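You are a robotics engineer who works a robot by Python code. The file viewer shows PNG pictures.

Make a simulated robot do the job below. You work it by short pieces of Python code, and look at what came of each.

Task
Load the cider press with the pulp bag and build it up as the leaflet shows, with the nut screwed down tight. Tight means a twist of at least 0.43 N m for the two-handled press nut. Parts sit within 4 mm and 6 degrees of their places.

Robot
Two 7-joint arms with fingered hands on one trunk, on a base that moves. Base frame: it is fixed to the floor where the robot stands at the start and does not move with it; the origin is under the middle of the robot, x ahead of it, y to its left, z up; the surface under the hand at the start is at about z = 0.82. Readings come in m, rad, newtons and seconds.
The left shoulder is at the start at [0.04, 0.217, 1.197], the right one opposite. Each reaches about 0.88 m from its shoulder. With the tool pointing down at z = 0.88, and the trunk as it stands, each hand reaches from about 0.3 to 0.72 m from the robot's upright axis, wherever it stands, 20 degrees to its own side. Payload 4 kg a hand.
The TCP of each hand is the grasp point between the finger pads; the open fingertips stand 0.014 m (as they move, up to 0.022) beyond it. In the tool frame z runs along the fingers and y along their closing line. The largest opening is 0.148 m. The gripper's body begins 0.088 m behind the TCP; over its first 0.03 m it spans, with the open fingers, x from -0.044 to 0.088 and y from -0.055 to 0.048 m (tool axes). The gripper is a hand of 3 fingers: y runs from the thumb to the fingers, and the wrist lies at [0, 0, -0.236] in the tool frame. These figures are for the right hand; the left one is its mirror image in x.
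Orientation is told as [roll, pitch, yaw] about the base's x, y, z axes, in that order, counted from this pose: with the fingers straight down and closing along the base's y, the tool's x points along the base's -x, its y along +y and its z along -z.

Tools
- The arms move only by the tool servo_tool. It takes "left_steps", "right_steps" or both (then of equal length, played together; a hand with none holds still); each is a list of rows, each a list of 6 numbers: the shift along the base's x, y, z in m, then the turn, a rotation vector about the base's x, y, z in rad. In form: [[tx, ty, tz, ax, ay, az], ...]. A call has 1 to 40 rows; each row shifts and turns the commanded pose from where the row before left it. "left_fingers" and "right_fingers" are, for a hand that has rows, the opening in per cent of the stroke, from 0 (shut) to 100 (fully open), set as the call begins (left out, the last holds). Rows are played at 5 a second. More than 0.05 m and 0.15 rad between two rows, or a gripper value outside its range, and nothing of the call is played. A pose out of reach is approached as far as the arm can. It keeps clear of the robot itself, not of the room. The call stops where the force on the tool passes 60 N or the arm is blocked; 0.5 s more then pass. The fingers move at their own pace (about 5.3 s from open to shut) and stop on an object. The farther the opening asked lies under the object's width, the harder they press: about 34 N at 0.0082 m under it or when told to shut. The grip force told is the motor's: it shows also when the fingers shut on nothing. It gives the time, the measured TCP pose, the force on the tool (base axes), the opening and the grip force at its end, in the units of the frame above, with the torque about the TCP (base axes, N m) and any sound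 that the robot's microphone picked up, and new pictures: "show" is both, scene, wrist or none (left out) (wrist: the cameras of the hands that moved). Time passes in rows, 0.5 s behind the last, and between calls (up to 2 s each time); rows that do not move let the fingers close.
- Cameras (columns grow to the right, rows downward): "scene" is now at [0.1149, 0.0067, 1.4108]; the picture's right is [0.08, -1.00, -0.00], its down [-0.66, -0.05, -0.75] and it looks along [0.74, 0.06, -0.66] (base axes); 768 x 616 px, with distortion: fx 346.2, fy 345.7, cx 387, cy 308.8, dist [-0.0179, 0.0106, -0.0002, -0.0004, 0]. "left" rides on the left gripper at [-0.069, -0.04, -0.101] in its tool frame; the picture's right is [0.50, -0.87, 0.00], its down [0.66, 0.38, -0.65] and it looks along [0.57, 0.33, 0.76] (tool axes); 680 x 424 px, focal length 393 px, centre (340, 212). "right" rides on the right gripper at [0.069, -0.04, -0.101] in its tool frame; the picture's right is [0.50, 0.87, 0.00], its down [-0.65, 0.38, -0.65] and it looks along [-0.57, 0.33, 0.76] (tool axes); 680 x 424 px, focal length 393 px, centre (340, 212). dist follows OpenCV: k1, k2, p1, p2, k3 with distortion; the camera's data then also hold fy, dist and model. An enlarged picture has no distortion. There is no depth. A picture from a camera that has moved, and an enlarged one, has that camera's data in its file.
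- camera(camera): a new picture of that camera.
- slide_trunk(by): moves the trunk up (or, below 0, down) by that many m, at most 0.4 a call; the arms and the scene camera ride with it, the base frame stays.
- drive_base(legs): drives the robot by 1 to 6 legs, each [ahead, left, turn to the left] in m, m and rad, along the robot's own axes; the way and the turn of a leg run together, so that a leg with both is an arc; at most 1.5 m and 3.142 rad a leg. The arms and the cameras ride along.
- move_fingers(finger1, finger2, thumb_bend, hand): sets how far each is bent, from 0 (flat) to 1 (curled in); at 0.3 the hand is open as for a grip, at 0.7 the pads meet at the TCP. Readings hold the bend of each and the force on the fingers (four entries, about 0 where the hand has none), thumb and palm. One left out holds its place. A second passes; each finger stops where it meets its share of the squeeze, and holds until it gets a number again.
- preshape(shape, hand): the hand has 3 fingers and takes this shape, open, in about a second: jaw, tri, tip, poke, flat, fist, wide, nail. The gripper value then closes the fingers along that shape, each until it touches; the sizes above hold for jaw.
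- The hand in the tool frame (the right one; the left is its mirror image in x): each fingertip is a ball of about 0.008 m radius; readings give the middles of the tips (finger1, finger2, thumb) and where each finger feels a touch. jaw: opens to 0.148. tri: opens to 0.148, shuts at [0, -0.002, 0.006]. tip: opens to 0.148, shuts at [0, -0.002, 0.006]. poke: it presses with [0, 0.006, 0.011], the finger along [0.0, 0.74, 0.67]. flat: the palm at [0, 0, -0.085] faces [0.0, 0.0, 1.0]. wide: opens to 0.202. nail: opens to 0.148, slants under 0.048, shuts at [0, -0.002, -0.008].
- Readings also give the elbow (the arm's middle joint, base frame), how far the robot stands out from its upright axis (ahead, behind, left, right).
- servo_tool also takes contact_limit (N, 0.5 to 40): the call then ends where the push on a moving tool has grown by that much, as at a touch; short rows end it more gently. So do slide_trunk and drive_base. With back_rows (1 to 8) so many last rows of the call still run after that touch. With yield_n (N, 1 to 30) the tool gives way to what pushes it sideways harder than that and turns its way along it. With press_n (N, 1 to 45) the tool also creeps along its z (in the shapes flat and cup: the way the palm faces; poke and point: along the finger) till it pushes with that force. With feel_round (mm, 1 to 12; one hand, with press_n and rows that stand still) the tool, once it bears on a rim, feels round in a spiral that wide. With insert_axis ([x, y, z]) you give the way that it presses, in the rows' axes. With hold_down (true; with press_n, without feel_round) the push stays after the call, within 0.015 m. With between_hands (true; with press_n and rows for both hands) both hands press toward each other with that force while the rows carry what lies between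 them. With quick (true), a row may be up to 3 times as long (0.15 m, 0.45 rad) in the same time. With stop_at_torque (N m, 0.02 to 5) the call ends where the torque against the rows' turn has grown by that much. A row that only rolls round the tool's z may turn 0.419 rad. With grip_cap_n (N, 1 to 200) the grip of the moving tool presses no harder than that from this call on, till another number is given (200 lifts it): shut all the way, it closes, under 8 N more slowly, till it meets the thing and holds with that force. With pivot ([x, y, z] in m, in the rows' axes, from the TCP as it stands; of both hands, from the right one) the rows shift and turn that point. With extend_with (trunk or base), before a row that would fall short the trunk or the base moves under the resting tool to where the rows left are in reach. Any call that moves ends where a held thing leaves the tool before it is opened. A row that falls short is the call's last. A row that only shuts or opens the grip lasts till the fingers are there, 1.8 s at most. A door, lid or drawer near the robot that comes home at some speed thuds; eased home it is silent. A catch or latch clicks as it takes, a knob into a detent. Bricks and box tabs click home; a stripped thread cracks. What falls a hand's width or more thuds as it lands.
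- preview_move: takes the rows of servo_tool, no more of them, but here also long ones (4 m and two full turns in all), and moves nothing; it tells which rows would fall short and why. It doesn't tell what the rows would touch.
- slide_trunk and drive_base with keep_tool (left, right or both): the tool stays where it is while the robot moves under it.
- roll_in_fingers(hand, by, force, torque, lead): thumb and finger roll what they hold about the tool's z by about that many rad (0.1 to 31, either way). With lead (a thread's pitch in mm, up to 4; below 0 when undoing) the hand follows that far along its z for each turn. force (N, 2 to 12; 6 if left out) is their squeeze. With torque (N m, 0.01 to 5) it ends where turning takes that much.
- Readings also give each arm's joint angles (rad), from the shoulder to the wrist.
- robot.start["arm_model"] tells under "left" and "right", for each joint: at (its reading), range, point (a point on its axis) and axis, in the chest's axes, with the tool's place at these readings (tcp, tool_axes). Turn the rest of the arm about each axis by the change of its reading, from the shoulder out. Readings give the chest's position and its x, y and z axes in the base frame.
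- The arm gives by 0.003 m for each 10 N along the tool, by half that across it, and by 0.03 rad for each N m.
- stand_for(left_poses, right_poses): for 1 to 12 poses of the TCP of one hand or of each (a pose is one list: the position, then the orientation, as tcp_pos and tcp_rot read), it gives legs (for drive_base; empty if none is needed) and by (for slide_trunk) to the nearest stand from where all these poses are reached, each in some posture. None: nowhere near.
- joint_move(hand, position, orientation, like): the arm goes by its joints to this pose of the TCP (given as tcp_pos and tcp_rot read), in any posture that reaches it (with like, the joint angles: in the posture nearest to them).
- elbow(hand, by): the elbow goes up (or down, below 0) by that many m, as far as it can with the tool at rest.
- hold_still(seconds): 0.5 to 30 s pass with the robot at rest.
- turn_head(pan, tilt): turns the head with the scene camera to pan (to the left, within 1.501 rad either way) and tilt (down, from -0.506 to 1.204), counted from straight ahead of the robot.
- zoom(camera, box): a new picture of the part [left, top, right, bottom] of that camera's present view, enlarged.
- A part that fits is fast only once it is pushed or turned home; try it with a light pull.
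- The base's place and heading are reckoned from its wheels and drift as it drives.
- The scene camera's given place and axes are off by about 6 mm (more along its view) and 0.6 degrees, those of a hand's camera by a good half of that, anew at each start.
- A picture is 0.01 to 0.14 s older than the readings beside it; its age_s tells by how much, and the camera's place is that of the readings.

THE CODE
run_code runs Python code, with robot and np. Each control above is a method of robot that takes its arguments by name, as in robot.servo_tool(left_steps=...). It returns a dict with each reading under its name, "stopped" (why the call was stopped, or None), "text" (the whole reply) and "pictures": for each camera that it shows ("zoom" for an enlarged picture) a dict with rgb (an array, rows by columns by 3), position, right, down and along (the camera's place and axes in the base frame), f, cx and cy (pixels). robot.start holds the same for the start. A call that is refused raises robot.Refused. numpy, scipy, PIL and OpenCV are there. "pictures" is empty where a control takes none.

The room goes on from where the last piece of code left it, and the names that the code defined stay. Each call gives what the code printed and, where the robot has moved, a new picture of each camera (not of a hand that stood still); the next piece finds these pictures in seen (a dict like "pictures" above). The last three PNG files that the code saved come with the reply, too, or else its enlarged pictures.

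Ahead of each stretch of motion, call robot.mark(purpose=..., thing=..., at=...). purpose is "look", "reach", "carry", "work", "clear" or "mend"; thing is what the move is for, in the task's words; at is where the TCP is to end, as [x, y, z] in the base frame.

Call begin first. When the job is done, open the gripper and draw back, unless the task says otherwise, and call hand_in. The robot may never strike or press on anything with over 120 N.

Request:
begin()

```text
The code runs in /workdir/runs/start0.
t: 0.0
left_tcp_pos: [0.5674, 0.1918, 1.111]
left_tcp_rot: [0.002, 0.0, -0.001]
left_ft_force: [0.4, -0.3, 0.1]
left_moment: [0.01, 0.03, -0.01]
left_opening: 0.1478
left_gripper_force: 0.0
left_shape: jaw
left_bend: [0.3, 0.3, 0.3]
left_finger forces: [0.1, 0.0, 0.0, 0.1, 0.0, 0.0]
left_fingertips: [[-0.0705, 0.0408, 0.0063], [0.0707, 0.0412, 0.0056], [0.0005, -0.0822, 0.0061]]
left_joint angles: [1.941, 0.52, -1.726, 1.339, -1.963, 2.059, -1.456]
left_elbow: [0.3499, 0.3702, 1.3131]
right_tcp_pos: [0.4059, -0.2017, 1.0931]
right_tcp_rot: [0.001, 0.001, 0.0]
right_ft_force: [-0.3, 0.5, 0.0]
right_moment: [-0.03, -0.01, -0.03]
right_opening: 0.148
right_gripper_force: 0.1
right_shape: jaw
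right_bend: [0.3, 0.3, 0.3]
right_finger forces: [0.0, 0.0, 0.1, 0.1, 0.0, 0.1]
right_fingertips: [[0.0718, 0.0412, 0.0061], [-0.0708, 0.0415, 0.0065], [-0.0003, -0.082, 0.0065]]
right_joint angles: [1.717, 0.78, -1.286, 2.082, -2.157, 2.349, 2.054]
right_elbow: [0.3195, -0.4516, 1.2458]
trunk travel left (down, up): [-0.368, 0.138]
robot x, y, heading: [-0.0019, 0.0015, -0.001]
stands out: [0.663, 0.276, 0.445, 0.524]
chest position: [0.0051, -0.0004, 1.195]
chest axes: [[1.0, 0.0, -0.0048], [0.0, 1.0, 0.0003], [0.0048, -0.0003, 1.0]]
head pan, tilt: [0.08, 0.723]
at 0 s; pictures: scene, right, left
```

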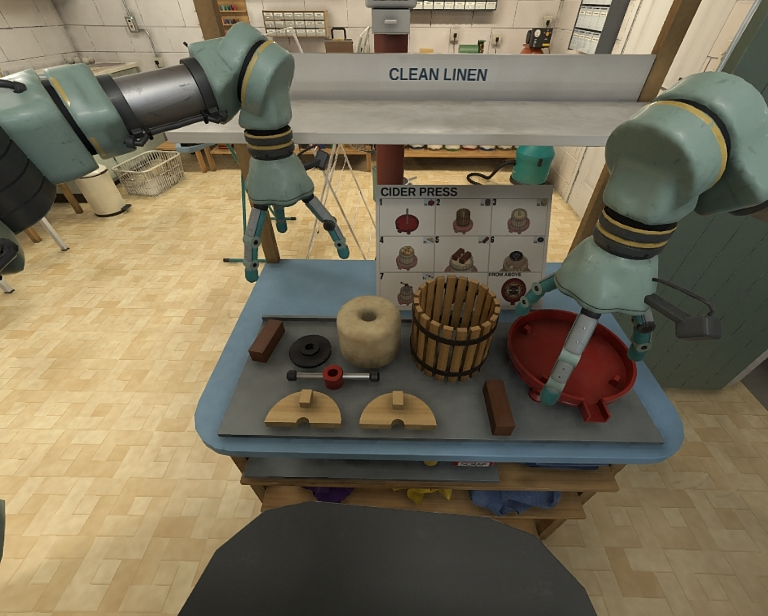

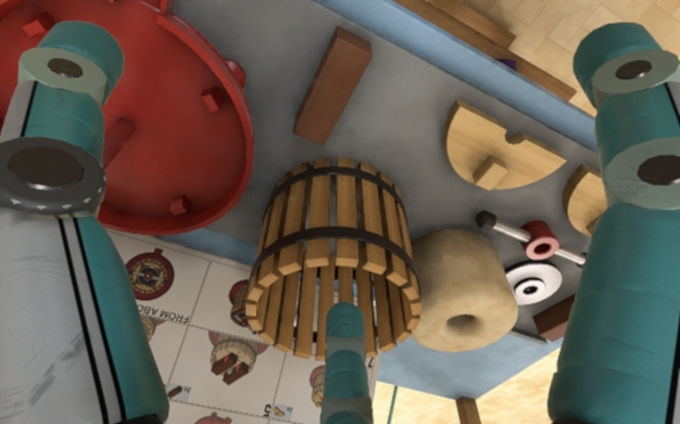

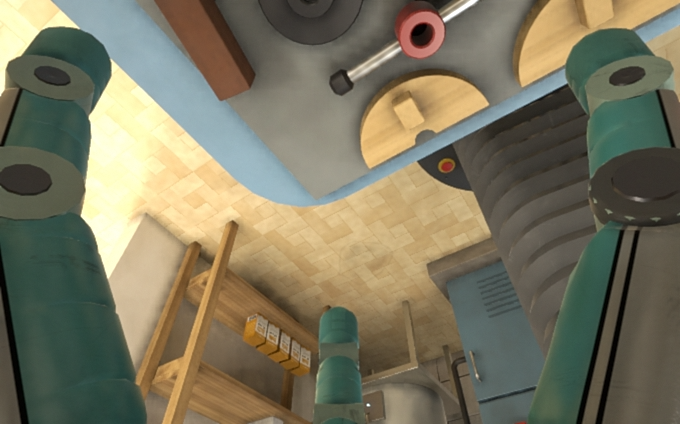

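```python
from PIL import Image
import cv2
def save(p,name): Image.fromarray(p['rgb']).save(name)
r=robot.zoom(camera='scene',box=[370,180,560,320]); save(r['pictures']['zoom'],'z1.png')
print({k:(v if k!='rgb' else v.shape) for k,v in r['pictures']['zoom'].items()})
r=robot.zoom(camera='scene',box=[375,195,495,275]); save(r['pictures']['zoom'],'z2.png')
r=robot.zoom(camera='scene',box=[440,195,560,315]); save(r['pictures']['zoom'],'z3.png')
print(robot.start.keys())
print(robot.start['arm_model'])
for k,p in robot.start['pictures'].items(): print(k,{a:(v if a!='rgb' else v.shape) for a,v in p.items()})
```

```text
{'position': array([0.1149, 0.0067, 1.4108]), 'right': array([ 7.990e-02, -9.968e-01, -6.000e-04]), 'down': array([-0.6622, -0.0526, -0.7475]), 'along': array([ 0.745 ,  0.0602, -0.6643]), 'f': 1392.2, 'cx': 68.2, 'cy': 545.2, 'age_s': 0.029, 'rgb': (614, 768, 3)}
dict_keys(['stopped', 'text', 't', 'left_tcp_pos', 'left_tcp_rot', 'left_ft_force', 'left_moment', 'left_opening', 'left_gripper_force', 'left_shape', 'left_bend', 'left_finger forces', 'left_fingertips', 'left_joint angles', 'left_elbow', 'right_tcp_pos', 'right_tcp_rot', 'right_ft_force', 'right_moment', 'right_opening', 'right_gripper_force', 'right_shape', 'right_bend', 'right_finger forces', 'right_fingertips', 'right_joint angles', 'right_elbow', 'trunk travel left (down, up)', 'robot x, y, heading', 'stands out', 'chest position', 'chest axes', 'head pan, tilt', 'pictures', 'arm_model'])
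{'left': {'at': [1.94063, 0.51941, -1.72561, 1.33832, -1.96402, 2.05949, -1.45473], 'range': [[-1.15192, 2.96706], [-0.40143, 2.56563], [-2.56563, 2.56563], [0.03491, 2.51327], [-2.86234, 2.86234], [-2.86234, 2.86234], [-3.00197, 3.00197]], 'point': [[0.0343, 0.1467, 0.001], [0.0343, 0.2169, 0.0009], [0.1228, 0.2713, 0.0357], [0.3448, 0.3724, 0.118], [0.4258, 0.3288, 0.1366], [0.5552, 0.1928, 0.1571], [0.5557, 0.1928, 0.1021]], 'axis': [[0.0, -1.0, 0.0003], [-0.3658, 0.0002, 0.9307], [-0.808, -0.4964, -0.3175], [0.2902, 0.1337, -0.9476], [-0.6852, 0.7203, -0.1082], [0.0953, 0.8604, 0.5007], [-0.0088, 0.0004, 1.0]], 'slides': [False, False, False, False, False, False, False], 'tcp': [0.5573, 0.1927, -0.0786], 'tool_axes': [[-1.0, -0.0005, -0.0088], [-0.0005, 1.0, -0.0004], [0.0088, -0.0004, -1.0]]}, 'right': {'at': [1.71758, 0.77999, -1.28648, 2.08288, -2.1581, 2.34852, 2.05478], 'range': [[-1.15192, 2.96706], [-0.40143, 2.56563], [-2.56563, 2.56563], [0.03491, 2.51327], [-2.86234, 2.86234], [-2.86234, 2.86234], [-3.00197, 3.00197]], 'point': [[0.0343, -0.1461, 0.001], [0.0343, -0.2162, 0.0011], [0.1113, -0.2933, 0.0128], [0.3098, -0.4526, 0.0517], [0.3552, -0.3774, 0.0848], [0.3931, -0.2, 0.1372], [0.3936, -0.2, 0.0822]], 'axis': [[0.0, -1.0, 0.0003], [0.1509, -0.0003, -0.9886], [0.7028, -0.7033, 0.1074], [-0.3398, -0.1992, 0.9192], [0.2005, 0.9395, 0.2777], [-0.399, 0.7663, -0.5035], [0.0083, 0.0, -1.0]], 'slides': [False, False, False, False, False, False, False], 'tcp': [0.3951, -0.2, -0.0985], 'tool_axes': [[-1.0, -0.0003, -0.0083], [-0.0003, 1.0, 0.0], [0.0083, 0.0, -1.0]]}}
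scene {'position': array([0.1149, 0.0067, 1.4108]), 'right': array([ 7.990e-02, -9.968e-01, -6.000e-04]), 'down': array([-0.6622, -0.0526, -0.7475]), 'along': array([ 0.745 ,  0.0602, -0.6643]), 'f': 346.2, 'cx': 387.0, 'cy': 308.8, 'fy': 345.7, 'dist': array([-0.0179,  0.0106, -0.0002, -0.0004,  0.    ]), 'model': 'radial', 'age_s': 0.029, 'rgb': (616, 768, 3)}
right {'position': array([ 0.3376, -0.2405,  1.1951]), 'right': array([-5.005e-01,  8.658e-01,  2.000e-04]), 'down': array([0.6559, 0.379 , 0.6527]), 'along': array([ 0.565 ,  0.3267, -0.7576]), 'f': 393.3, 'cx': 340.0, 'cy': 212.0, 'age_s': 0.024, 'rgb': (424, 680, 3)}
left {'position': array([0.6364, 0.1523, 1.2119]), 'right': array([-4.995e-01, -8.663e-01, -3.000e-04]), 'down': array([-0.6554,  0.3778,  0.654 ]), 'along': array([-0.5664,  0.3268, -0.7565]), 'f': 393.3, 'cx': 340.0, 'cy': 212.0, 'age_s': 0.026, 'rgb': (424, 680, 3)}
at 0 s; pictures: z1.png, z2.png, z3.png
```

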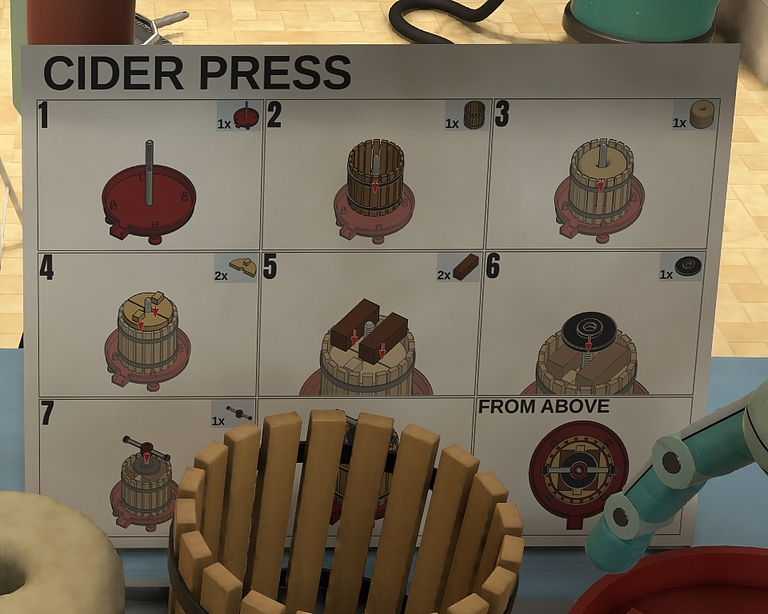

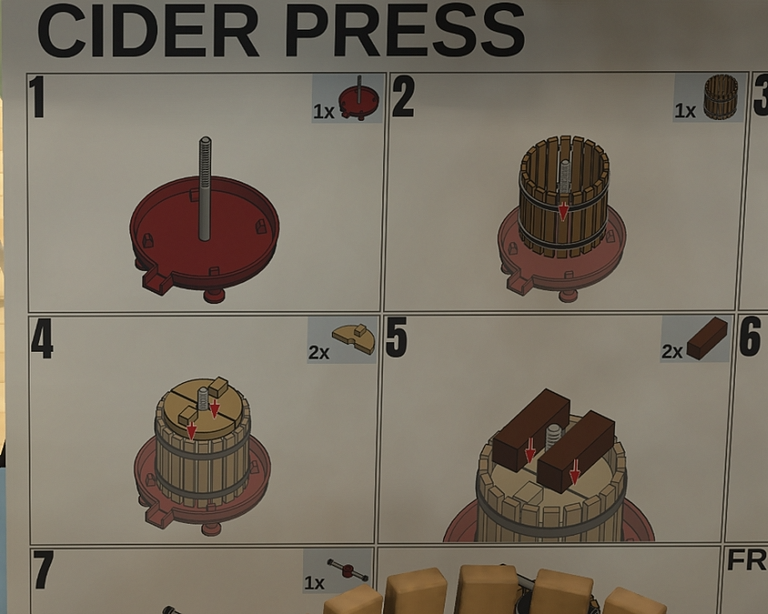

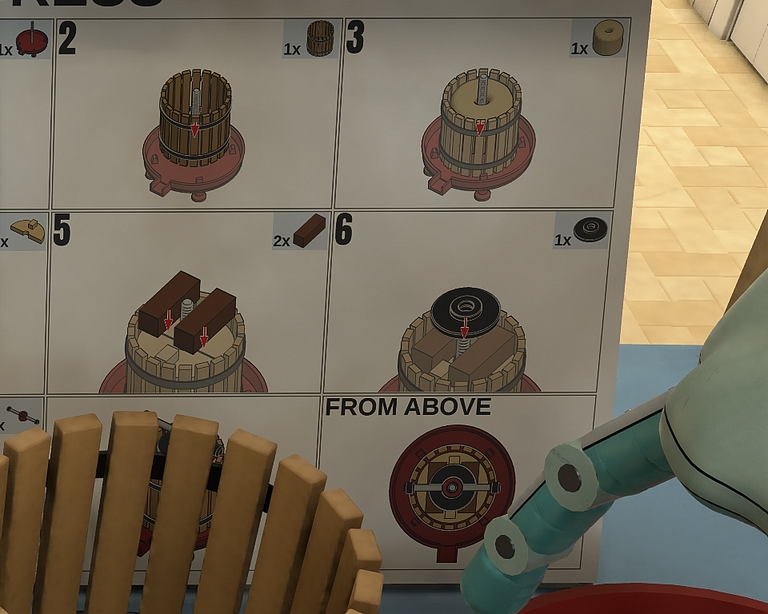

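```python
def zm(cam,box,name):
    r=robot.zoom(camera=cam,box=box); p=r['pictures']['zoom']; save(p,name); return p
zm('scene',[490,268,545,312],'z1.png')
zm('scene',[432,232,492,280],'z2.png')
zm('scene',[378,232,438,280],'z3.png');
```

```text
at 0 s; pictures: z1.png, z2.png, z3.png
```

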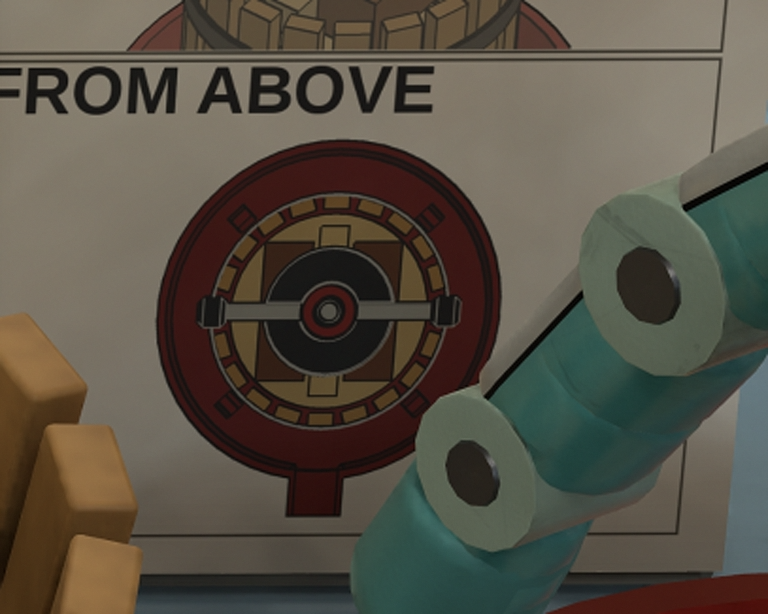

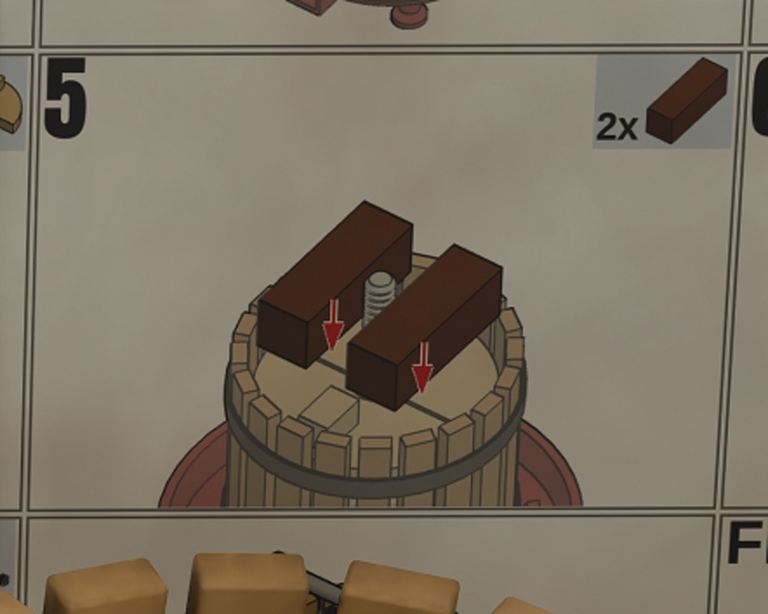

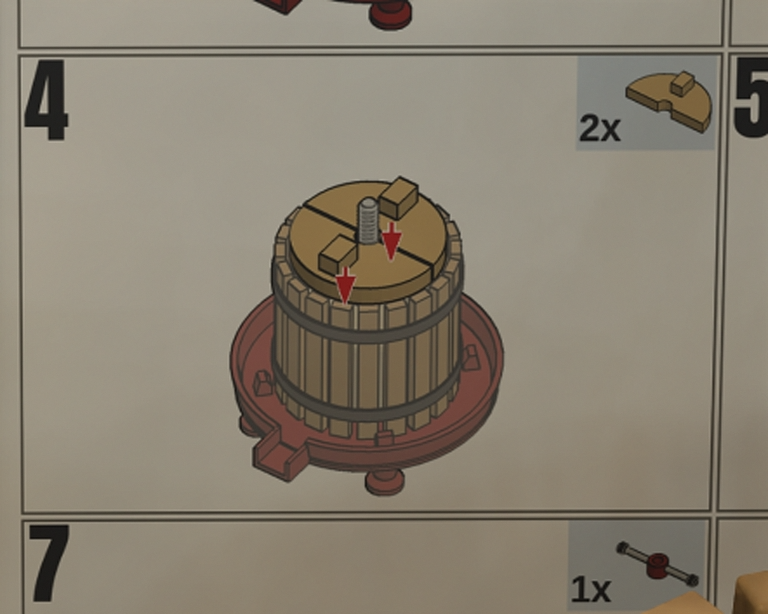

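```python
ZA=zm('scene',[235,295,405,435],'z1.png')
ZB=zm('scene',[350,270,540,445],'z2.png')
ZC=zm('scene',[480,295,660,440],'z3.png');
```

```text
at 0 s; pictures: z1.png, z2.png, z3.png
```

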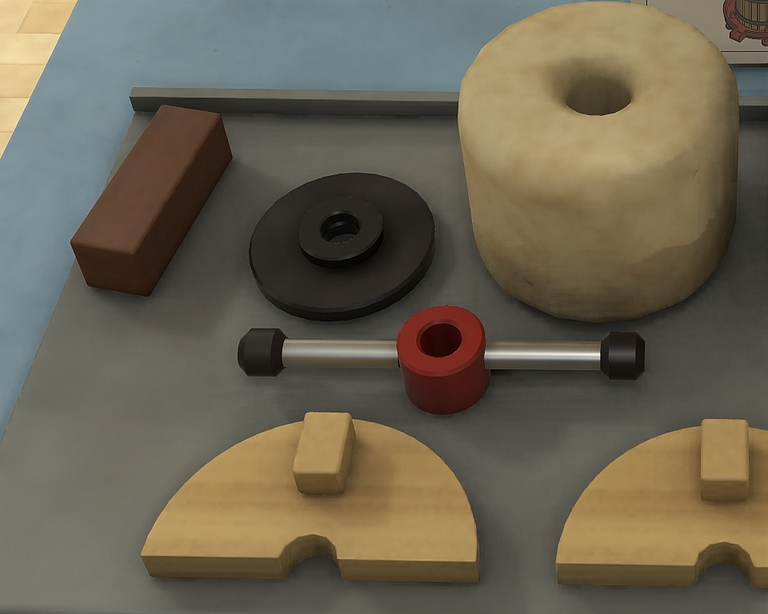

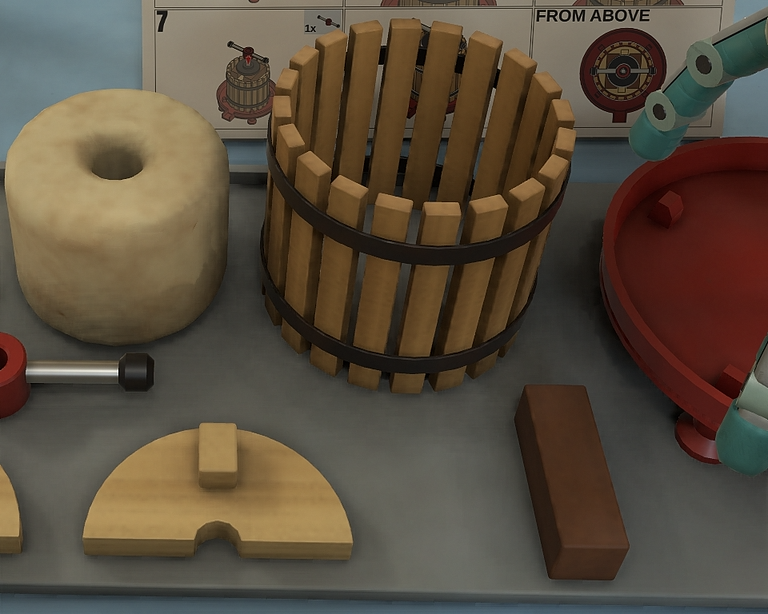

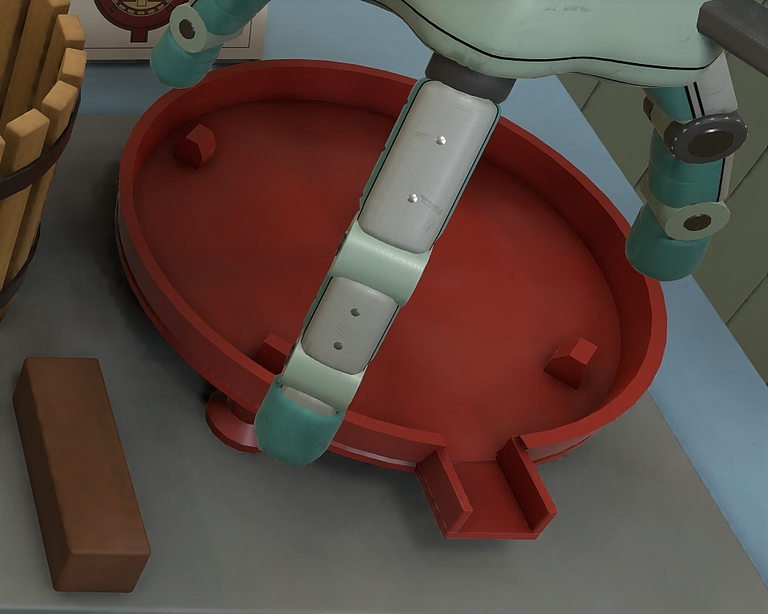

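```python
RA=zm('right',[0,0,300,240],'z1.png')
RB=zm('right',[220,130,530,378],'z2.png')
RC=zm('right',[410,80,640,340],'z3.png')
for p in (RA,RB,RC): print(p['rgb'].shape,p['f'],p['cx'],p['cy'])
```

```text
(424, 680, 3) 694.8 600.7 374.5
(424, 680, 3) 672.3 280.2 140.2
(424, 680, 3) 641.3 125.5 215.3
at 0 s; pictures: z1.png, z2.png, z3.png
```

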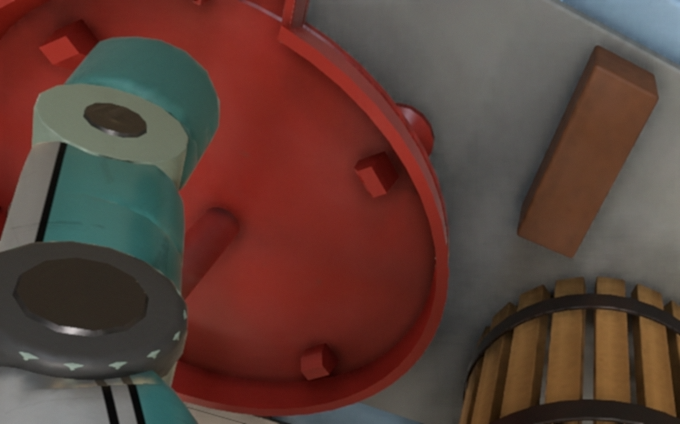

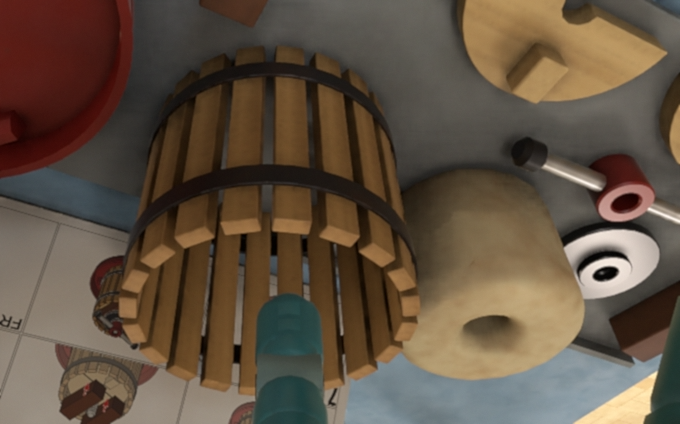

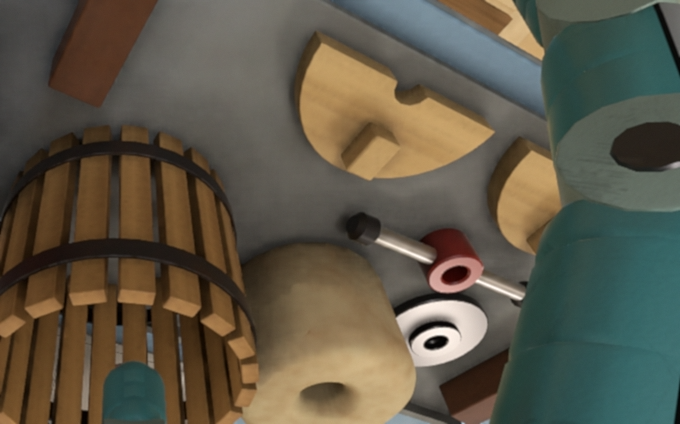

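```python
LA=zm('left',[140,0,400,170],'z1.png')
LB=zm('left',[320,0,600,190],'z2.png')
RD=zm('right',[260,10,440,160],'z3.png')
for p in (LA,LB,RD): print(p['rgb'].shape,p['f'],p['cx'],p['cy'])
```

```text
(424, 680, 3) 980.8 514.6 528.8
(424, 680, 3) 877.6 72.2 473.1
(424, 680, 3) 1111.6 311.7 571.0
at 0 s; pictures: z1.png, z2.png, z3.png
```

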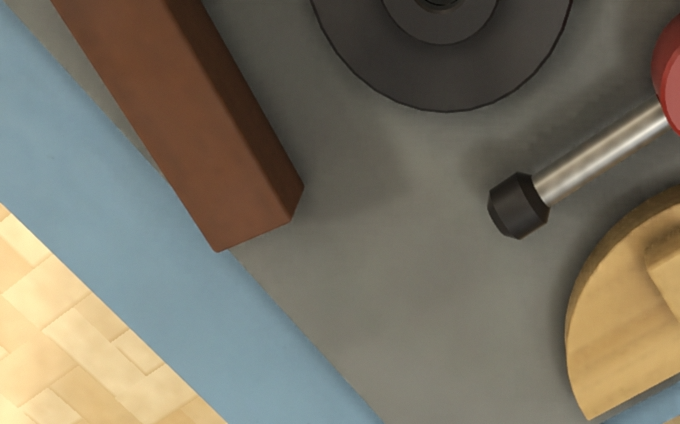

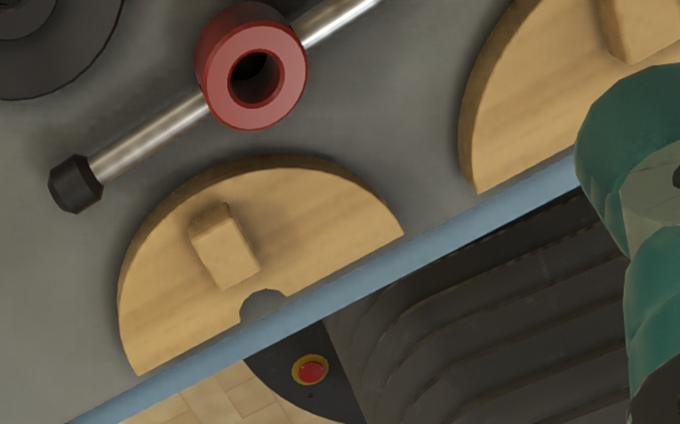

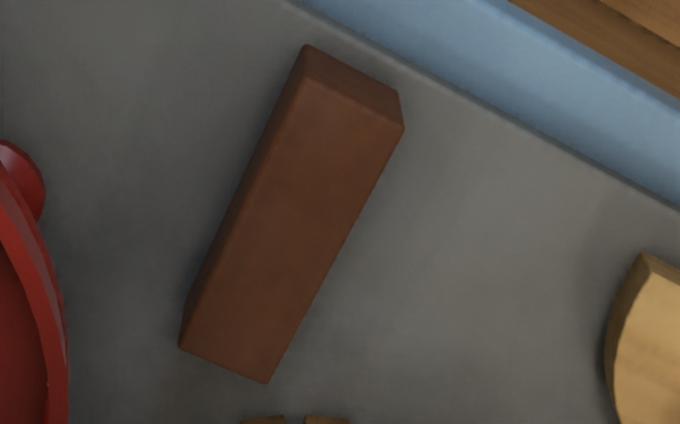

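```python
np.set_printoptions(precision=4,suppress=True,linewidth=150)
def ray(p,u,v):
    if 'dist' in p and p.get('dist') is not None and np.any(p['dist']):
        K=np.array([[p['f'],0,p['cx']],[0,p.get('fy',p['f']),p['cy']],[0,0,1]])
        x,y=cv2.undistortPoints(np.array([[[u,v]]],float),K,np.array(p['dist']))[0,0]
    else: x,y=(u-p['cx'])/p['f'],(v-p['cy'])/p['f']
    d=np.array(p['along'])+x*np.array(p['right'])+y*np.array(p['down'])
    return np.array(p['position']),d/np.linalg.norm(d)
def onz(p,u,v,z):
    o,d=ray(p,u,v); return o+d*(z-o[2])/d[2]
def proj(p,X):
    X=np.atleast_2d(X)-p['position']
    z=X@p['along']; x=X@p['right']/z; y=X@p['down']/z
    if p.get('dist') is not None:
        k1,k2,p1,p2,k3=p['dist']; r2=x*x+y*y; g=1+k1*r2+k2*r2*r2+k3*r2**3
        x,y=x*g+2*p1*x*y+p2*(r2+2*x*x), y*g+p1*(r2+2*y*y)+2*p2*x*y
    return np.c_[p['cx']+p['f']*x,p['cy']+p.get('fy',p['f'])*y]
def tri(*obs):
    A=np.zeros((3,3));b=np.zeros(3);R=[]
    for p,u,v in obs:
        o,d=ray(p,u,v);M=np.eye(3)-np.outer(d,d);A+=M;b+=M@o;R.append((M,o))
    X=np.linalg.solve(A,b)
    return X,np.array([np.linalg.norm(M@(X-o)) for M,o in R])
C={'bR top FL':[(ZB,525,386),(RD,268,383)],'bR top FR':[(ZB,586,386),(RD,179,346)],'bR top NR':[(ZB,629,546),(RD,304,76)],'bR top NL':[(ZB,560,547),(RD,404,127)],
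'bR bot NL':[(ZB,549,578),(RD,398,92)],'bR bot NR':[(ZB,614,579),(RD,306,44)],
'pL L':[(ZA,141,555),(LB,137,375)],'pL R':[(ZA,479,562),(LB,403,235)],
'nut':[(ZA,439,340),(LB,254,78),(RC,456,274)],'washer':[(ZA,340,226),(RC,436,342)],
'bL top NL':[(ZA,71,243),(LA,217,252)],'bL top NR':[(ZA,137,255),(LA,291,221)],'bL bot NR':[(ZA,148,295),(LA,304,187)],
'pR L':[(ZB,83,538),(RC,494,132),(LB,478,193)],'pR R':[(ZB,352,542),(RC,321,41)],
'bag':[(ZB,115,157),(RB,493,333)],
'lug far left':[(ZC,197,138),(RA,314,364)],
'lug near right':[(ZC,575,358),(RA,60,50)],
}
for k,o in C.items(): print(k,*tri(*o))
```

```text
bR top FL [ 0.5246 -0.1507  0.8671] [0.0074 0.0074]
bR top FR [ 0.5261 -0.1835  0.8687] [0.0075 0.0075]
bR top NR [ 0.4297 -0.1891  0.8722] [0.008 0.008]
bR top NL [ 0.4285 -0.1566  0.8684] [0.008 0.008]
bR bot NL [ 0.4277 -0.157   0.8401] [0.008 0.008]
bR bot NR [ 0.4291 -0.1889  0.8423] [0.0077 0.0077]
pL L [0.4148 0.2448 0.8652] [0.0003 0.0003]
pL R [0.4224 0.1125 0.8646] [0.0018 0.0018]
nut [0.5159 0.144  0.8703] [0.0077 0.0016 0.0074]
washer [0.5908 0.2097 0.8564] [0.0078 0.0078]
bL top NL [0.5561 0.3221 0.8842] [0.0014 0.0014]
bL top NR [0.5522 0.2908 0.8837] [0.0001 0.0001]
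bL bot NR [0.5524 0.2918 0.8545] [0.001 0.001]
pR L [0.4211 0.0791 0.8559] [0.0077 0.0076 0.0022]
pR R [ 0.4308 -0.0569  0.8535] [0.0085 0.0085]
bag [0.6143 0.0847 0.9384] [0.0062 0.0062]
lug far left [ 0.6705 -0.2554  0.8708] [0.0079 0.0079]
lug near right [ 0.533  -0.3898  0.885 ] [0.0071 0.0071]
at 0 s; pictures: none, as the robot has not moved
```

```python
from scipy.spatial.transform import Rotation as Rot
R0=np.diag([-1.,1,-1])
def Rtool(rpy): return Rot.from_euler('xyz',rpy).as_matrix()@R0
def rpy_of(R): return Rot.from_matrix(R@R0.T).as_euler('xyz')
S=robot.start
def tips(r,h): return np.array(r[h+'_tcp_pos'])+np.array(r[h+'_fingertips'])@Rtool(r[h+'_tcp_rot']).T
def draw(p,pts,name,rad=None,scale=1,lines=None):
    im=p['rgb'].copy()
    if scale!=1: im=cv2.resize(im,None,fx=scale,fy=scale,interpolation=cv2.INTER_CUBIC)
    im=np.ascontiguousarray(im)
    for X in pts:
        uv=(proj(p,X)[0]+.5)*scale-.5; z=(X-p['position'])@p['along']
        if z<0: continue
        c=(int(round(uv[0])),int(round(uv[1])))
        cv2.circle(im,c,2,(255,255,0),-1)
        if rad: cv2.circle(im,c,int(rad*p['f']/z*scale),(255,0,255),1)
    for L in (lines or []):
        uv=(proj(p,np.array(L))+.5)*scale-.5
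        cv2.polylines(im,[np.round(uv*16).astype(np.int32)],False,(0,255,0),1,cv2.LINE_AA,4)
    Image.fromarray(im).save(name)
ZL=zm('scene',[230,180,370,292],'z1.png'); draw(ZL,tips(S,'left'),'z1.png',0.008)
ZR=zm('scene',[500,280,670,416],'z2.png'); draw(ZR,tips(S,'right'),'z2.png',0.008)
draw(S['pictures']['right'],tips(S,'right'),'z3.png',0.008)
```

```text
at 0 s; pictures: z1.png, z2.png, z3.png
```

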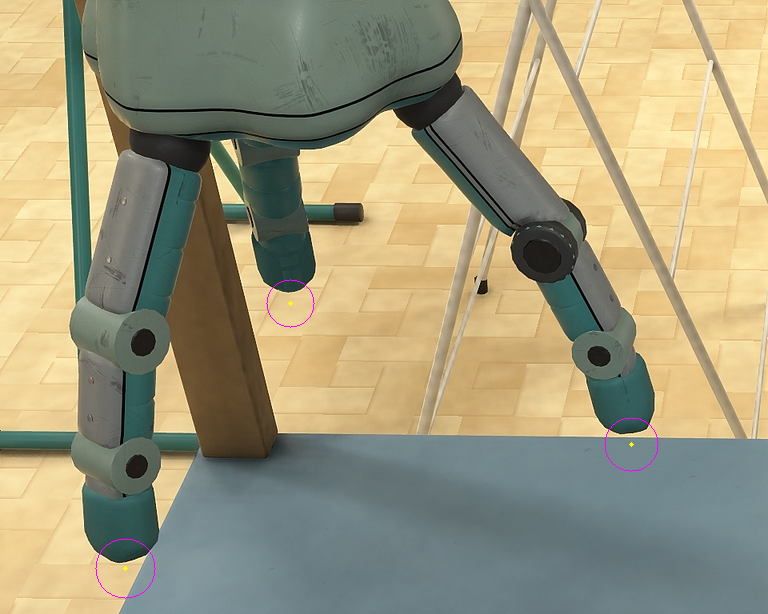

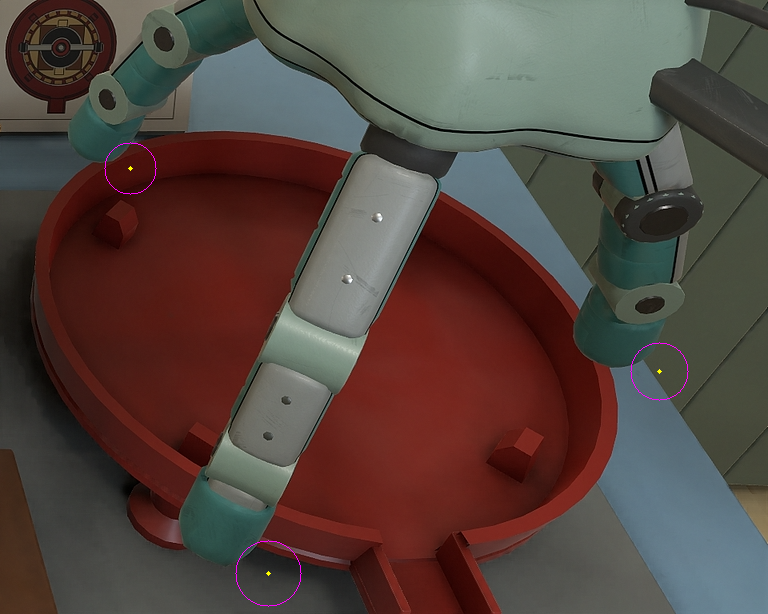

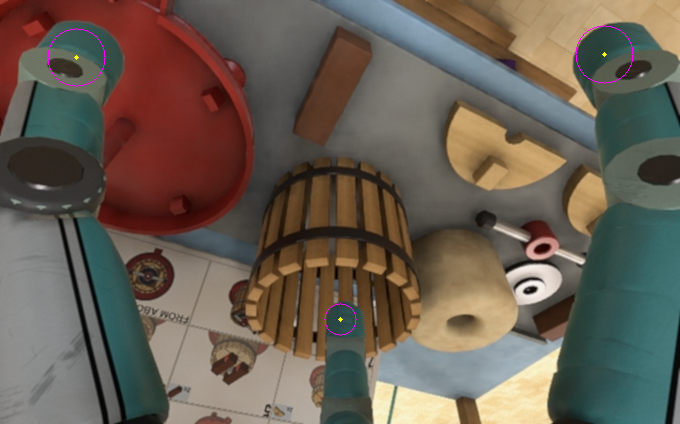

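```python
from scipy.optimize import least_squares
for p in (ZA,ZB,ZC,ZL,ZR): p['cam']='scene'
for p in (RA,RB,RC,RD): p['cam']='right'
for p in (LA,LB): p['cam']='left'
for k in S['pictures']: S['pictures'][k]['cam']=k
CAL={c:np.zeros(6) for c in ('scene','left','right')}
def cor(p,cal=None):
    c=(cal or CAL)[p['cam']]
    M=np.c_[p['right'],p['down'],p['along']]
    M2=M@Rot.from_rotvec(c[3:]).as_matrix()
    q=dict(p); q['position']=p['position']+M@c[:3]; q['right'],q['down'],q['along']=M2.T
    return q
tl,tr=tips(S,'left'),tips(S,'right'); print(tl,tr)
KN=[(ZL,287,269,tl[0],5),(ZL,122,532,tl[1],6),(ZL,624,408,tl[2],6),(ZR,219,530,tr[0],7),(ZR,96,136,tr[1],6),(ZR,612,338,tr[2],6),
    (S['pictures']['right'],343,319,tr[1],3),(S['pictures']['left'],338,322,tl[1],3)]
C.pop('lug near right');C.pop('bag');
def ba(C,KN,sig=1.5,extra=None,verbose=True):
    keys=list(C); cams=['scene','left','right']
    X0=[tri(*[(cor(p),u,v) for p,u,v in C[k]])[0] for k in keys]
    x0=np.r_[np.concatenate([CAL[c] for c in cams]),np.ravel(X0)]
    pri=np.r_[[.005,.005,.008],[.008]*3,[.003,.003,.004],[.005]*3,[.003,.003,.004],[.005]*3]
    def res(x):
        cal={c:x[6*i:6*i+6] for i,c in enumerate(cams)}; X=x[18:].reshape(-1,3)
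        r=[x[:18]/pri]; cache={}
        def cc(p):
            if id(p) not in cache: cache[id(p)]=cor(p,cal)
            return cache[id(p)]
        for k,Xi in zip(keys,X):
            for p,u,v in C[k]: r.append((proj(cc(p),Xi)[0]-[u,v])/sig)
        for p,u,v,Xk,s in KN: r.append((proj(cc(p),Xk)[0]-[u,v])/s)
        if extra: r.append(extra(dict(zip(keys,X))))
        return np.concatenate(r)
    s=least_squares(res,x0,loss='soft_l1',f_scale=2,x_scale=0.01)
    for i,c in enumerate(cams): CAL[c]=s.x[6*i:6*i+6]
    P=dict(zip(keys,s.x[18:].reshape(-1,3)))
    sd=np.sqrt(np.diag(np.linalg.inv(s.jac.T@s.jac)))
    if verbose:
        for i,c in enumerate(cams): print(c,CAL[c],'sd',sd[6*i:6*i+6])
        for k in keys: print(k,P[k],[np.round(proj(cor(p),P[k])[0]-[u,v],1).tolist() for p,u,v in C[k]])
        print([np.round(proj(cor(p),Xk)[0]-[u,v],1).tolist() for p,u,v,Xk,s_ in KN])
    return P
def extra(P):
    z=lambda k:P[k][2]
    r=[]
    for g in (['bR top FL','bR top FR','bR top NR','bR top NL','bL top NL','bL top NR'],['bR bot NL','bR bot NR','bL bot NR'],['pL L','pL R','pR L','pR R']):
        zz=np.array([z(k) for k in g]); r+=list((zz-zz.mean())/0.0007)
    return np.array(r)
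P=ba(C,KN,extra=extra)
```

```text
[[0.6379 0.2325 1.1048]
 [0.4967 0.2331 1.1055]
 [0.5668 0.1096 1.1047]] [[ 0.3341 -0.1605  1.0871]
 [ 0.4767 -0.1602  1.0866]
 [ 0.4062 -0.2837  1.0865]]
scene [ 0.0062  0.0017 -0.011  -0.0167 -0.0033 -0.0018] sd [0.0027 0.0026 0.0014 0.0047 0.0042 0.0022]
left [ 0.0006 -0.0005 -0.0022  0.0022  0.0031 -0.0011] sd [0.0015 0.0016 0.0019 0.0044 0.0044 0.0037]
right [-0.0008  0.     -0.0018  0.0015 -0.0027 -0.0005] sd [0.0014 0.0014 0.0016 0.0039 0.0036 0.0032]
bR top FL [ 0.518  -0.1556  0.8643] [[-0.3, -0.7], [-0.0, -0.5]]
bR top FR [ 0.5203 -0.1885  0.8645] [[-1.3, -0.3], [-0.5, -0.7]]
bR top NR [ 0.4246 -0.1947  0.8644] [[-0.1, 1.0], [-0.3, 0.4]]
bR top NL [ 0.4223 -0.1618  0.8639] [[1.7, -0.3], [0.8, 0.4]]
bR bot NL [ 0.4222 -0.1621  0.8329] [[0.4, -0.2], [0.2, 0.1]]
bR bot NR [ 0.4243 -0.1944  0.8331] [[-0.7, -0.3], [-0.3, -0.4]]
pL L [0.4052 0.2463 0.8486] [[0.3, 0.1], [-0.3, 0.2]]
pL R [0.4134 0.1087 0.8486] [[-2.3, 0.3], [1.5, -1.4]]
nut [0.5127 0.1424 0.862 ] [[1.1, -0.4], [-0.7, 0.8], [-0.4, -0.4]]
washer [0.5867 0.2091 0.8489] [[-0.0, -0.0], [0.0, -0.0]]
bL top NL [0.5524 0.3287 0.8643] [[0.4, 0.2], [-0.3, 0.2]]
bL top NR [0.5483 0.2961 0.8643] [[-2.2, -0.7], [1.2, -1.0]]
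bL bot NR [0.5486 0.297  0.833 ] [[0.9, 0.2], [-0.6, 0.5]]
pR L [0.4161 0.0761 0.8486] [[0.6, -0.6], [0.2, -0.7], [-0.4, 0.2]]
pR R [ 0.4247 -0.0608  0.8484] [[0.8, 0.6], [0.5, 1.3]]
lug far left [ 0.6552 -0.2581  0.8765] [[-0.0, 0.8], [-0.3, 0.9]]
[[-0.3, 2.3], [2.6, 0.0], [-3.4, 2.5], [3.4, -2.5], [5.9, 0.8], [-0.5, -2.9], [-0.7, -0.5], [-1.1, 1.7]]
at 0 s; pictures: none, as the robot has not moved
```

```python
ZK=zm('scene',[390,272,520,385],'z1.png'); ZK['cam']='scene'
RK=zm('right',[235,220,435,370],'z2.png'); RK['cam']='right'
RE=zm('right',[90,50,270,240],'z3.png'); RE['cam']='right'
def up(p,name,s=1.5,gam=0.7):
    im=cv2.resize(p['rgb'],None,fx=s,fy=s,interpolation=cv2.INTER_CUBIC)
    Image.fromarray((255*(im/255.)**gam).astype(np.uint8)).save(name)
up(RK,'z2.png',2); up(RE,'z3.png',2)
```

```text
at 0 s; pictures: z1.png, z2.png, z3.png
```

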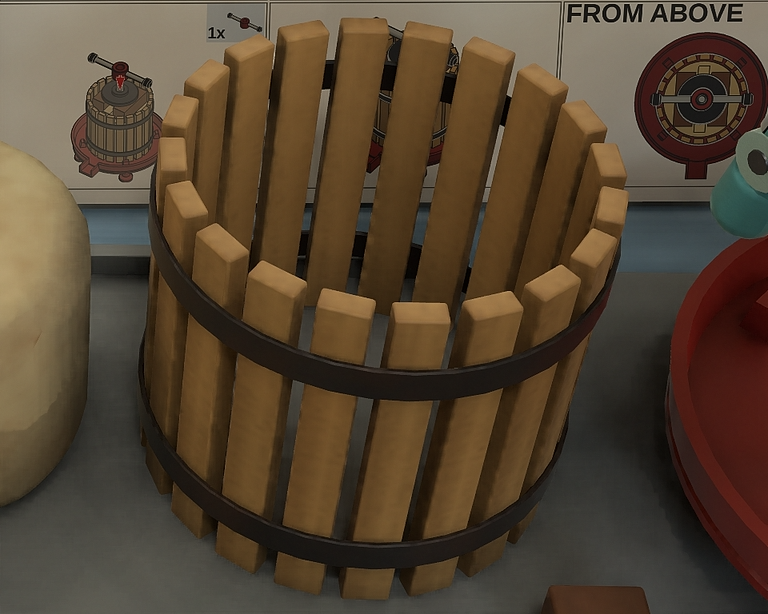

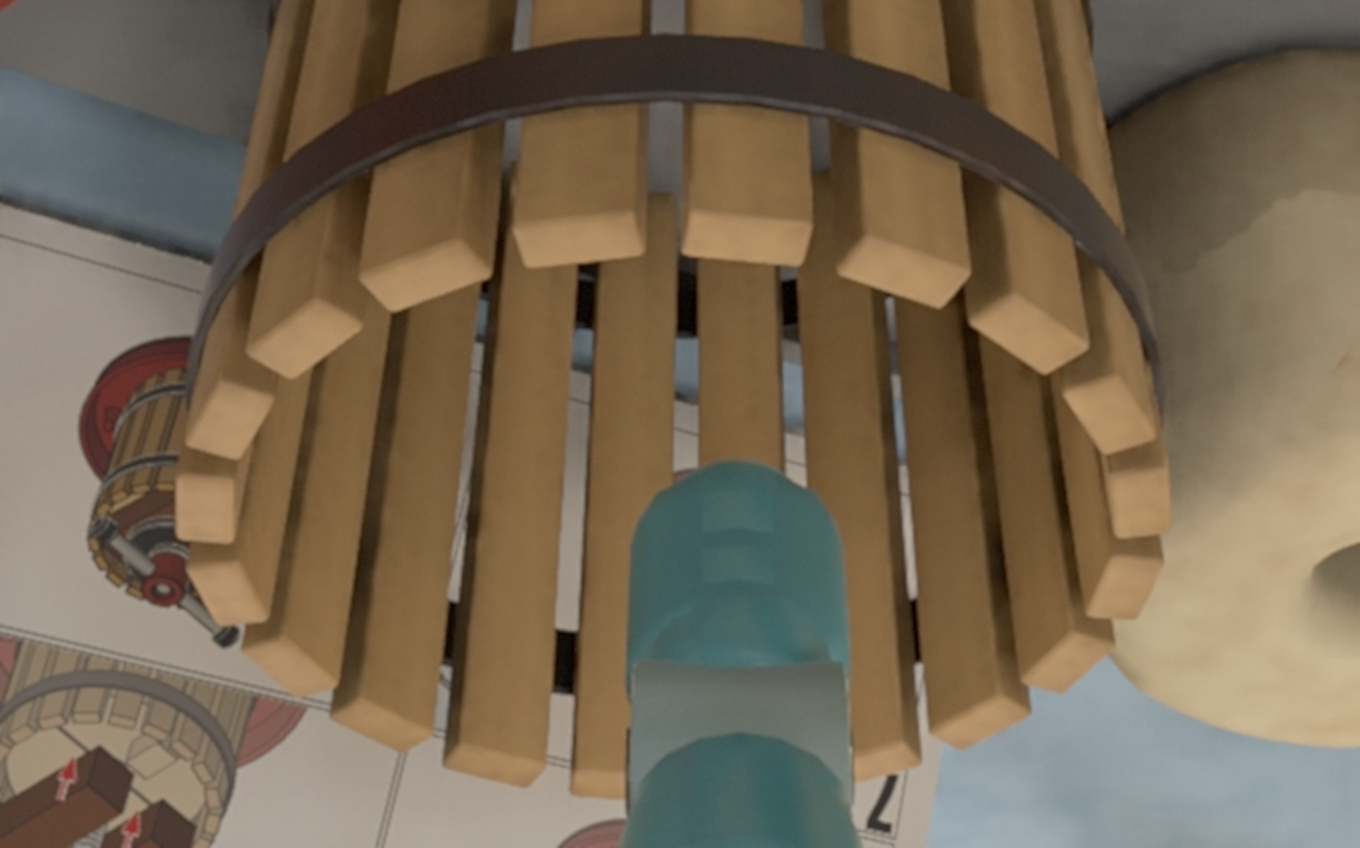

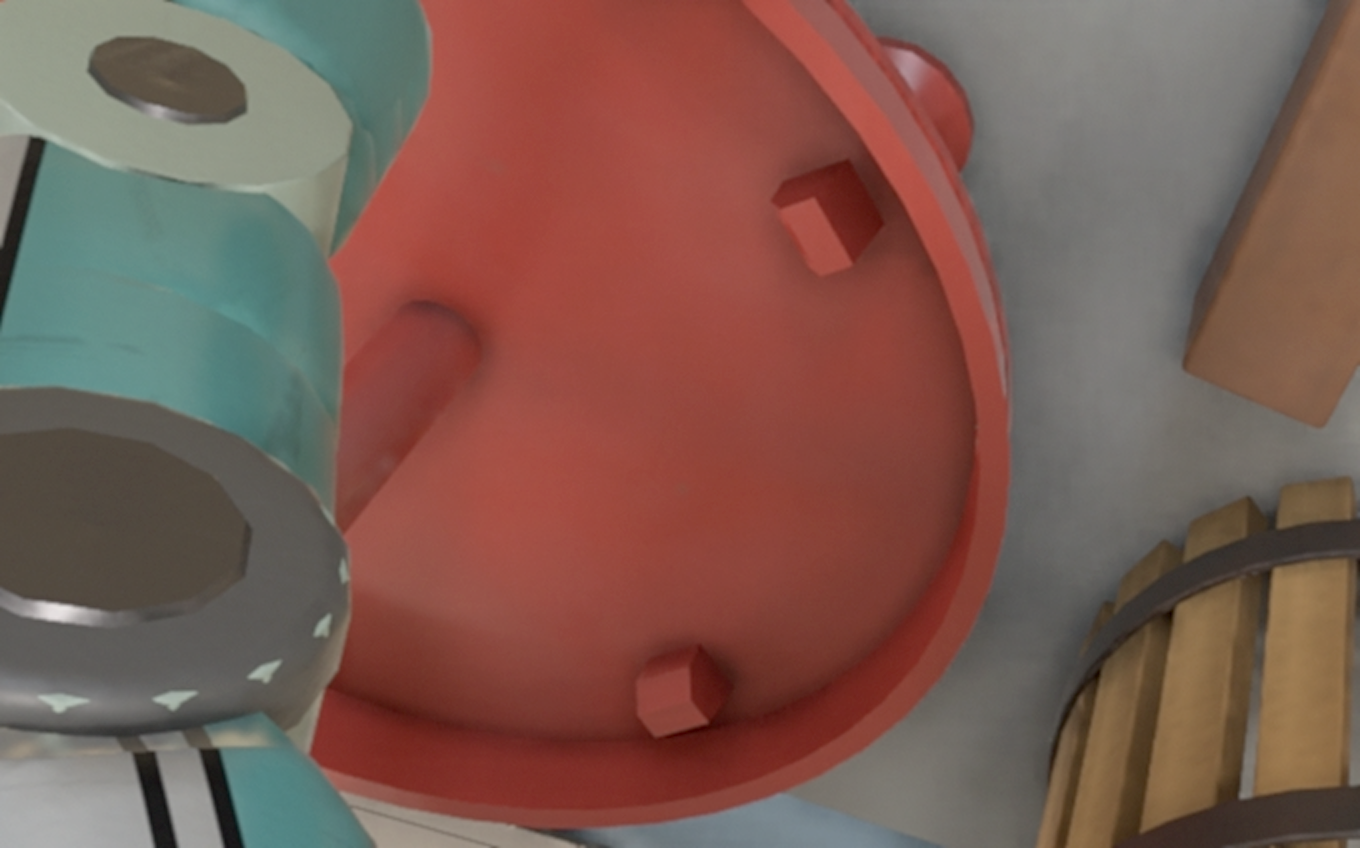

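```python
def fitcirc(obs,x0,fixz=None,fixr=None):
    # obs: list of (pic,[(u,v)..]); residual: pixel distance to projected circle
    obs=[(cor(p),np.array(pts,float)) for p,pts in obs]
    th=np.linspace(0,2*np.pi,1441)
    def res(x):
        z=fixz if fixz is not None else x[2]; R=fixr if fixr is not None else x[3]
        r=[]
        for p,pts in obs:
            for u,v in pts:
                X=onz(p,u,v,z); r.append(np.hypot(X[0]-x[0],X[1]-x[1])-R)
        return np.r_[r,1e-6*(x-x0)]
    s=least_squares(res,np.array(x0,float),x_scale=0.01)
    x=s.x.copy()
    if fixz is not None: x[2]=fixz
    if fixr is not None: x[3]=fixr
    return x,np.std(s.fun[:-4])
def circ(c,r,z=None,n=72):
    th=np.linspace(0,2*np.pi,n+1); return np.c_[c[0]+r*np.cos(th),c[1]+r*np.sin(th),np.full(n+1,c[2] if z is None else z)]
sk=[(421,312),(493,306),(551,283),(593,248),(611,206),(609,161),(585,118),(543,79),(489,50),(428,32),(364,26),(302,32),(249,49),(206,78),(180,114),(173,157),(186,202),(221,245),(277,280),(346,304)]
rk=np.array([(580,238),(747,235),(903,270),(1028,328),(1110,408),(1140,488),(1124,575),(1066,655),(980,718),(493,760),(381,718),(290,660),(228,582),(206,503),(230,415),(305,337),(427,275)])/2-.25
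bk,e=fitcirc([(ZK,sk),(RK,rk)],[0.6,-0.08,0.97,0.078]); print('basket',bk,e)
print([round(np.degrees(np.arctan2(*(onz(cor(ZK),u,v,bk[2])-bk[:3])[1::-1])),1) for u,v in sk])
print([round(np.degrees(np.arctan2(*(onz(cor(RK),u,v,bk[2])-bk[:3])[1::-1])),1) for u,v in rk])
for uv in [(392,304),(448,303),(451,322),(391,321)]:
    X=onz(cor(ZK),*uv,bk[2]); print(X,np.linalg.norm(X-bk[:3]))
# base rim outer top edge
zc=[(121,165),(150,105),(230,64),(290,59),(360,64),(420,78),(560,150),(620,208),(662,290),(662,355),(630,400),(570,428),(400,428),(250,371),(190,322),(140,245)]
re_=np.array([(820,0),(900,125),(975,270),(1005,400),(1005,520),(970,640),(900,720),(780,797),(620,826),(450,820),(350,797)])/2-.25
bs,e=fitcirc([(ZC,zc),(RE,re_)],[0.6,-0.33,0.89,0.12]); print('base rim',bs,e)
print('spindle foot',onz(cor(RE),435/2,345/2,0.865),onz(cor(RE),435/2,345/2,0.87))
draw(cor(ZC),[bs[:3]],'z1.png',lines=[circ(bs,bs[3]),circ(bs,bs[3]-0.006,0.865),[np.r_[bs[:2],.865],np.r_[bs[:2],1.06]]])
draw(cor(ZK),[bk[:3]],'z2.png',lines=[circ(bk,bk[3]+.005),circ(bk,bk[3]-0.005),circ(bk,bk[3]+.005,0.832)])
draw(cor(RE),[bs[:3]],'z3.png',scale=2,lines=[circ(bs,bs[3]),circ(bs,bs[3]-0.006,0.865),circ(bs,0.008,0.865),[np.r_[bs[:2],.865],np.r_[bs[:2],1.06]]])
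```

```text
basket [ 0.6122 -0.0901  0.9803  0.0765] 0.00039487765341303935
[np.float64(-176.1), np.float64(-158.1), np.float64(-140.4), np.float64(-122.3), np.float64(-104.8), np.float64(-86.9), np.float64(-69.1), np.float64(-50.5), np.float64(-32.3), np.float64(-14.3), np.float64(3.9), np.float64(22.4), np.float64(40.3), np.float64(59.0), np.float64(76.7), np.float64(94.7), np.float64(112.3), np.float64(129.9), np.float64(147.7), np.float64(165.7)]
[np.float64(-140.3), np.float64(-158.4), np.float64(-176.5), np.float64(165.9), np.float64(148.0), np.float64(131.6), np.float64(113.3), np.float64(94.1), np.float64(75.5), np.float64(3.3), np.float64(-14.9), np.float64(-32.7), np.float64(-51.5), np.float64(-68.3), np.float64(-86.2), np.float64(-103.8), np.float64(-122.0)]
[ 0.5394 -0.0861  0.9803] 0.07290604950450148
[ 0.5414 -0.1043  0.9803] 0.07224480445198594
[ 0.5329 -0.1045  0.9803] 0.08065699504397718
[ 0.5317 -0.0853  0.9803] 0.08064627115685745
base rim [ 0.5836 -0.3225  0.8963  0.1179] 0.0014637468164736588
spindle foot [ 0.5943 -0.3272  0.865 ] [ 0.5904 -0.3259  0.87  ]
at 0 s; pictures: z1.png, z2.png, z3.png
```

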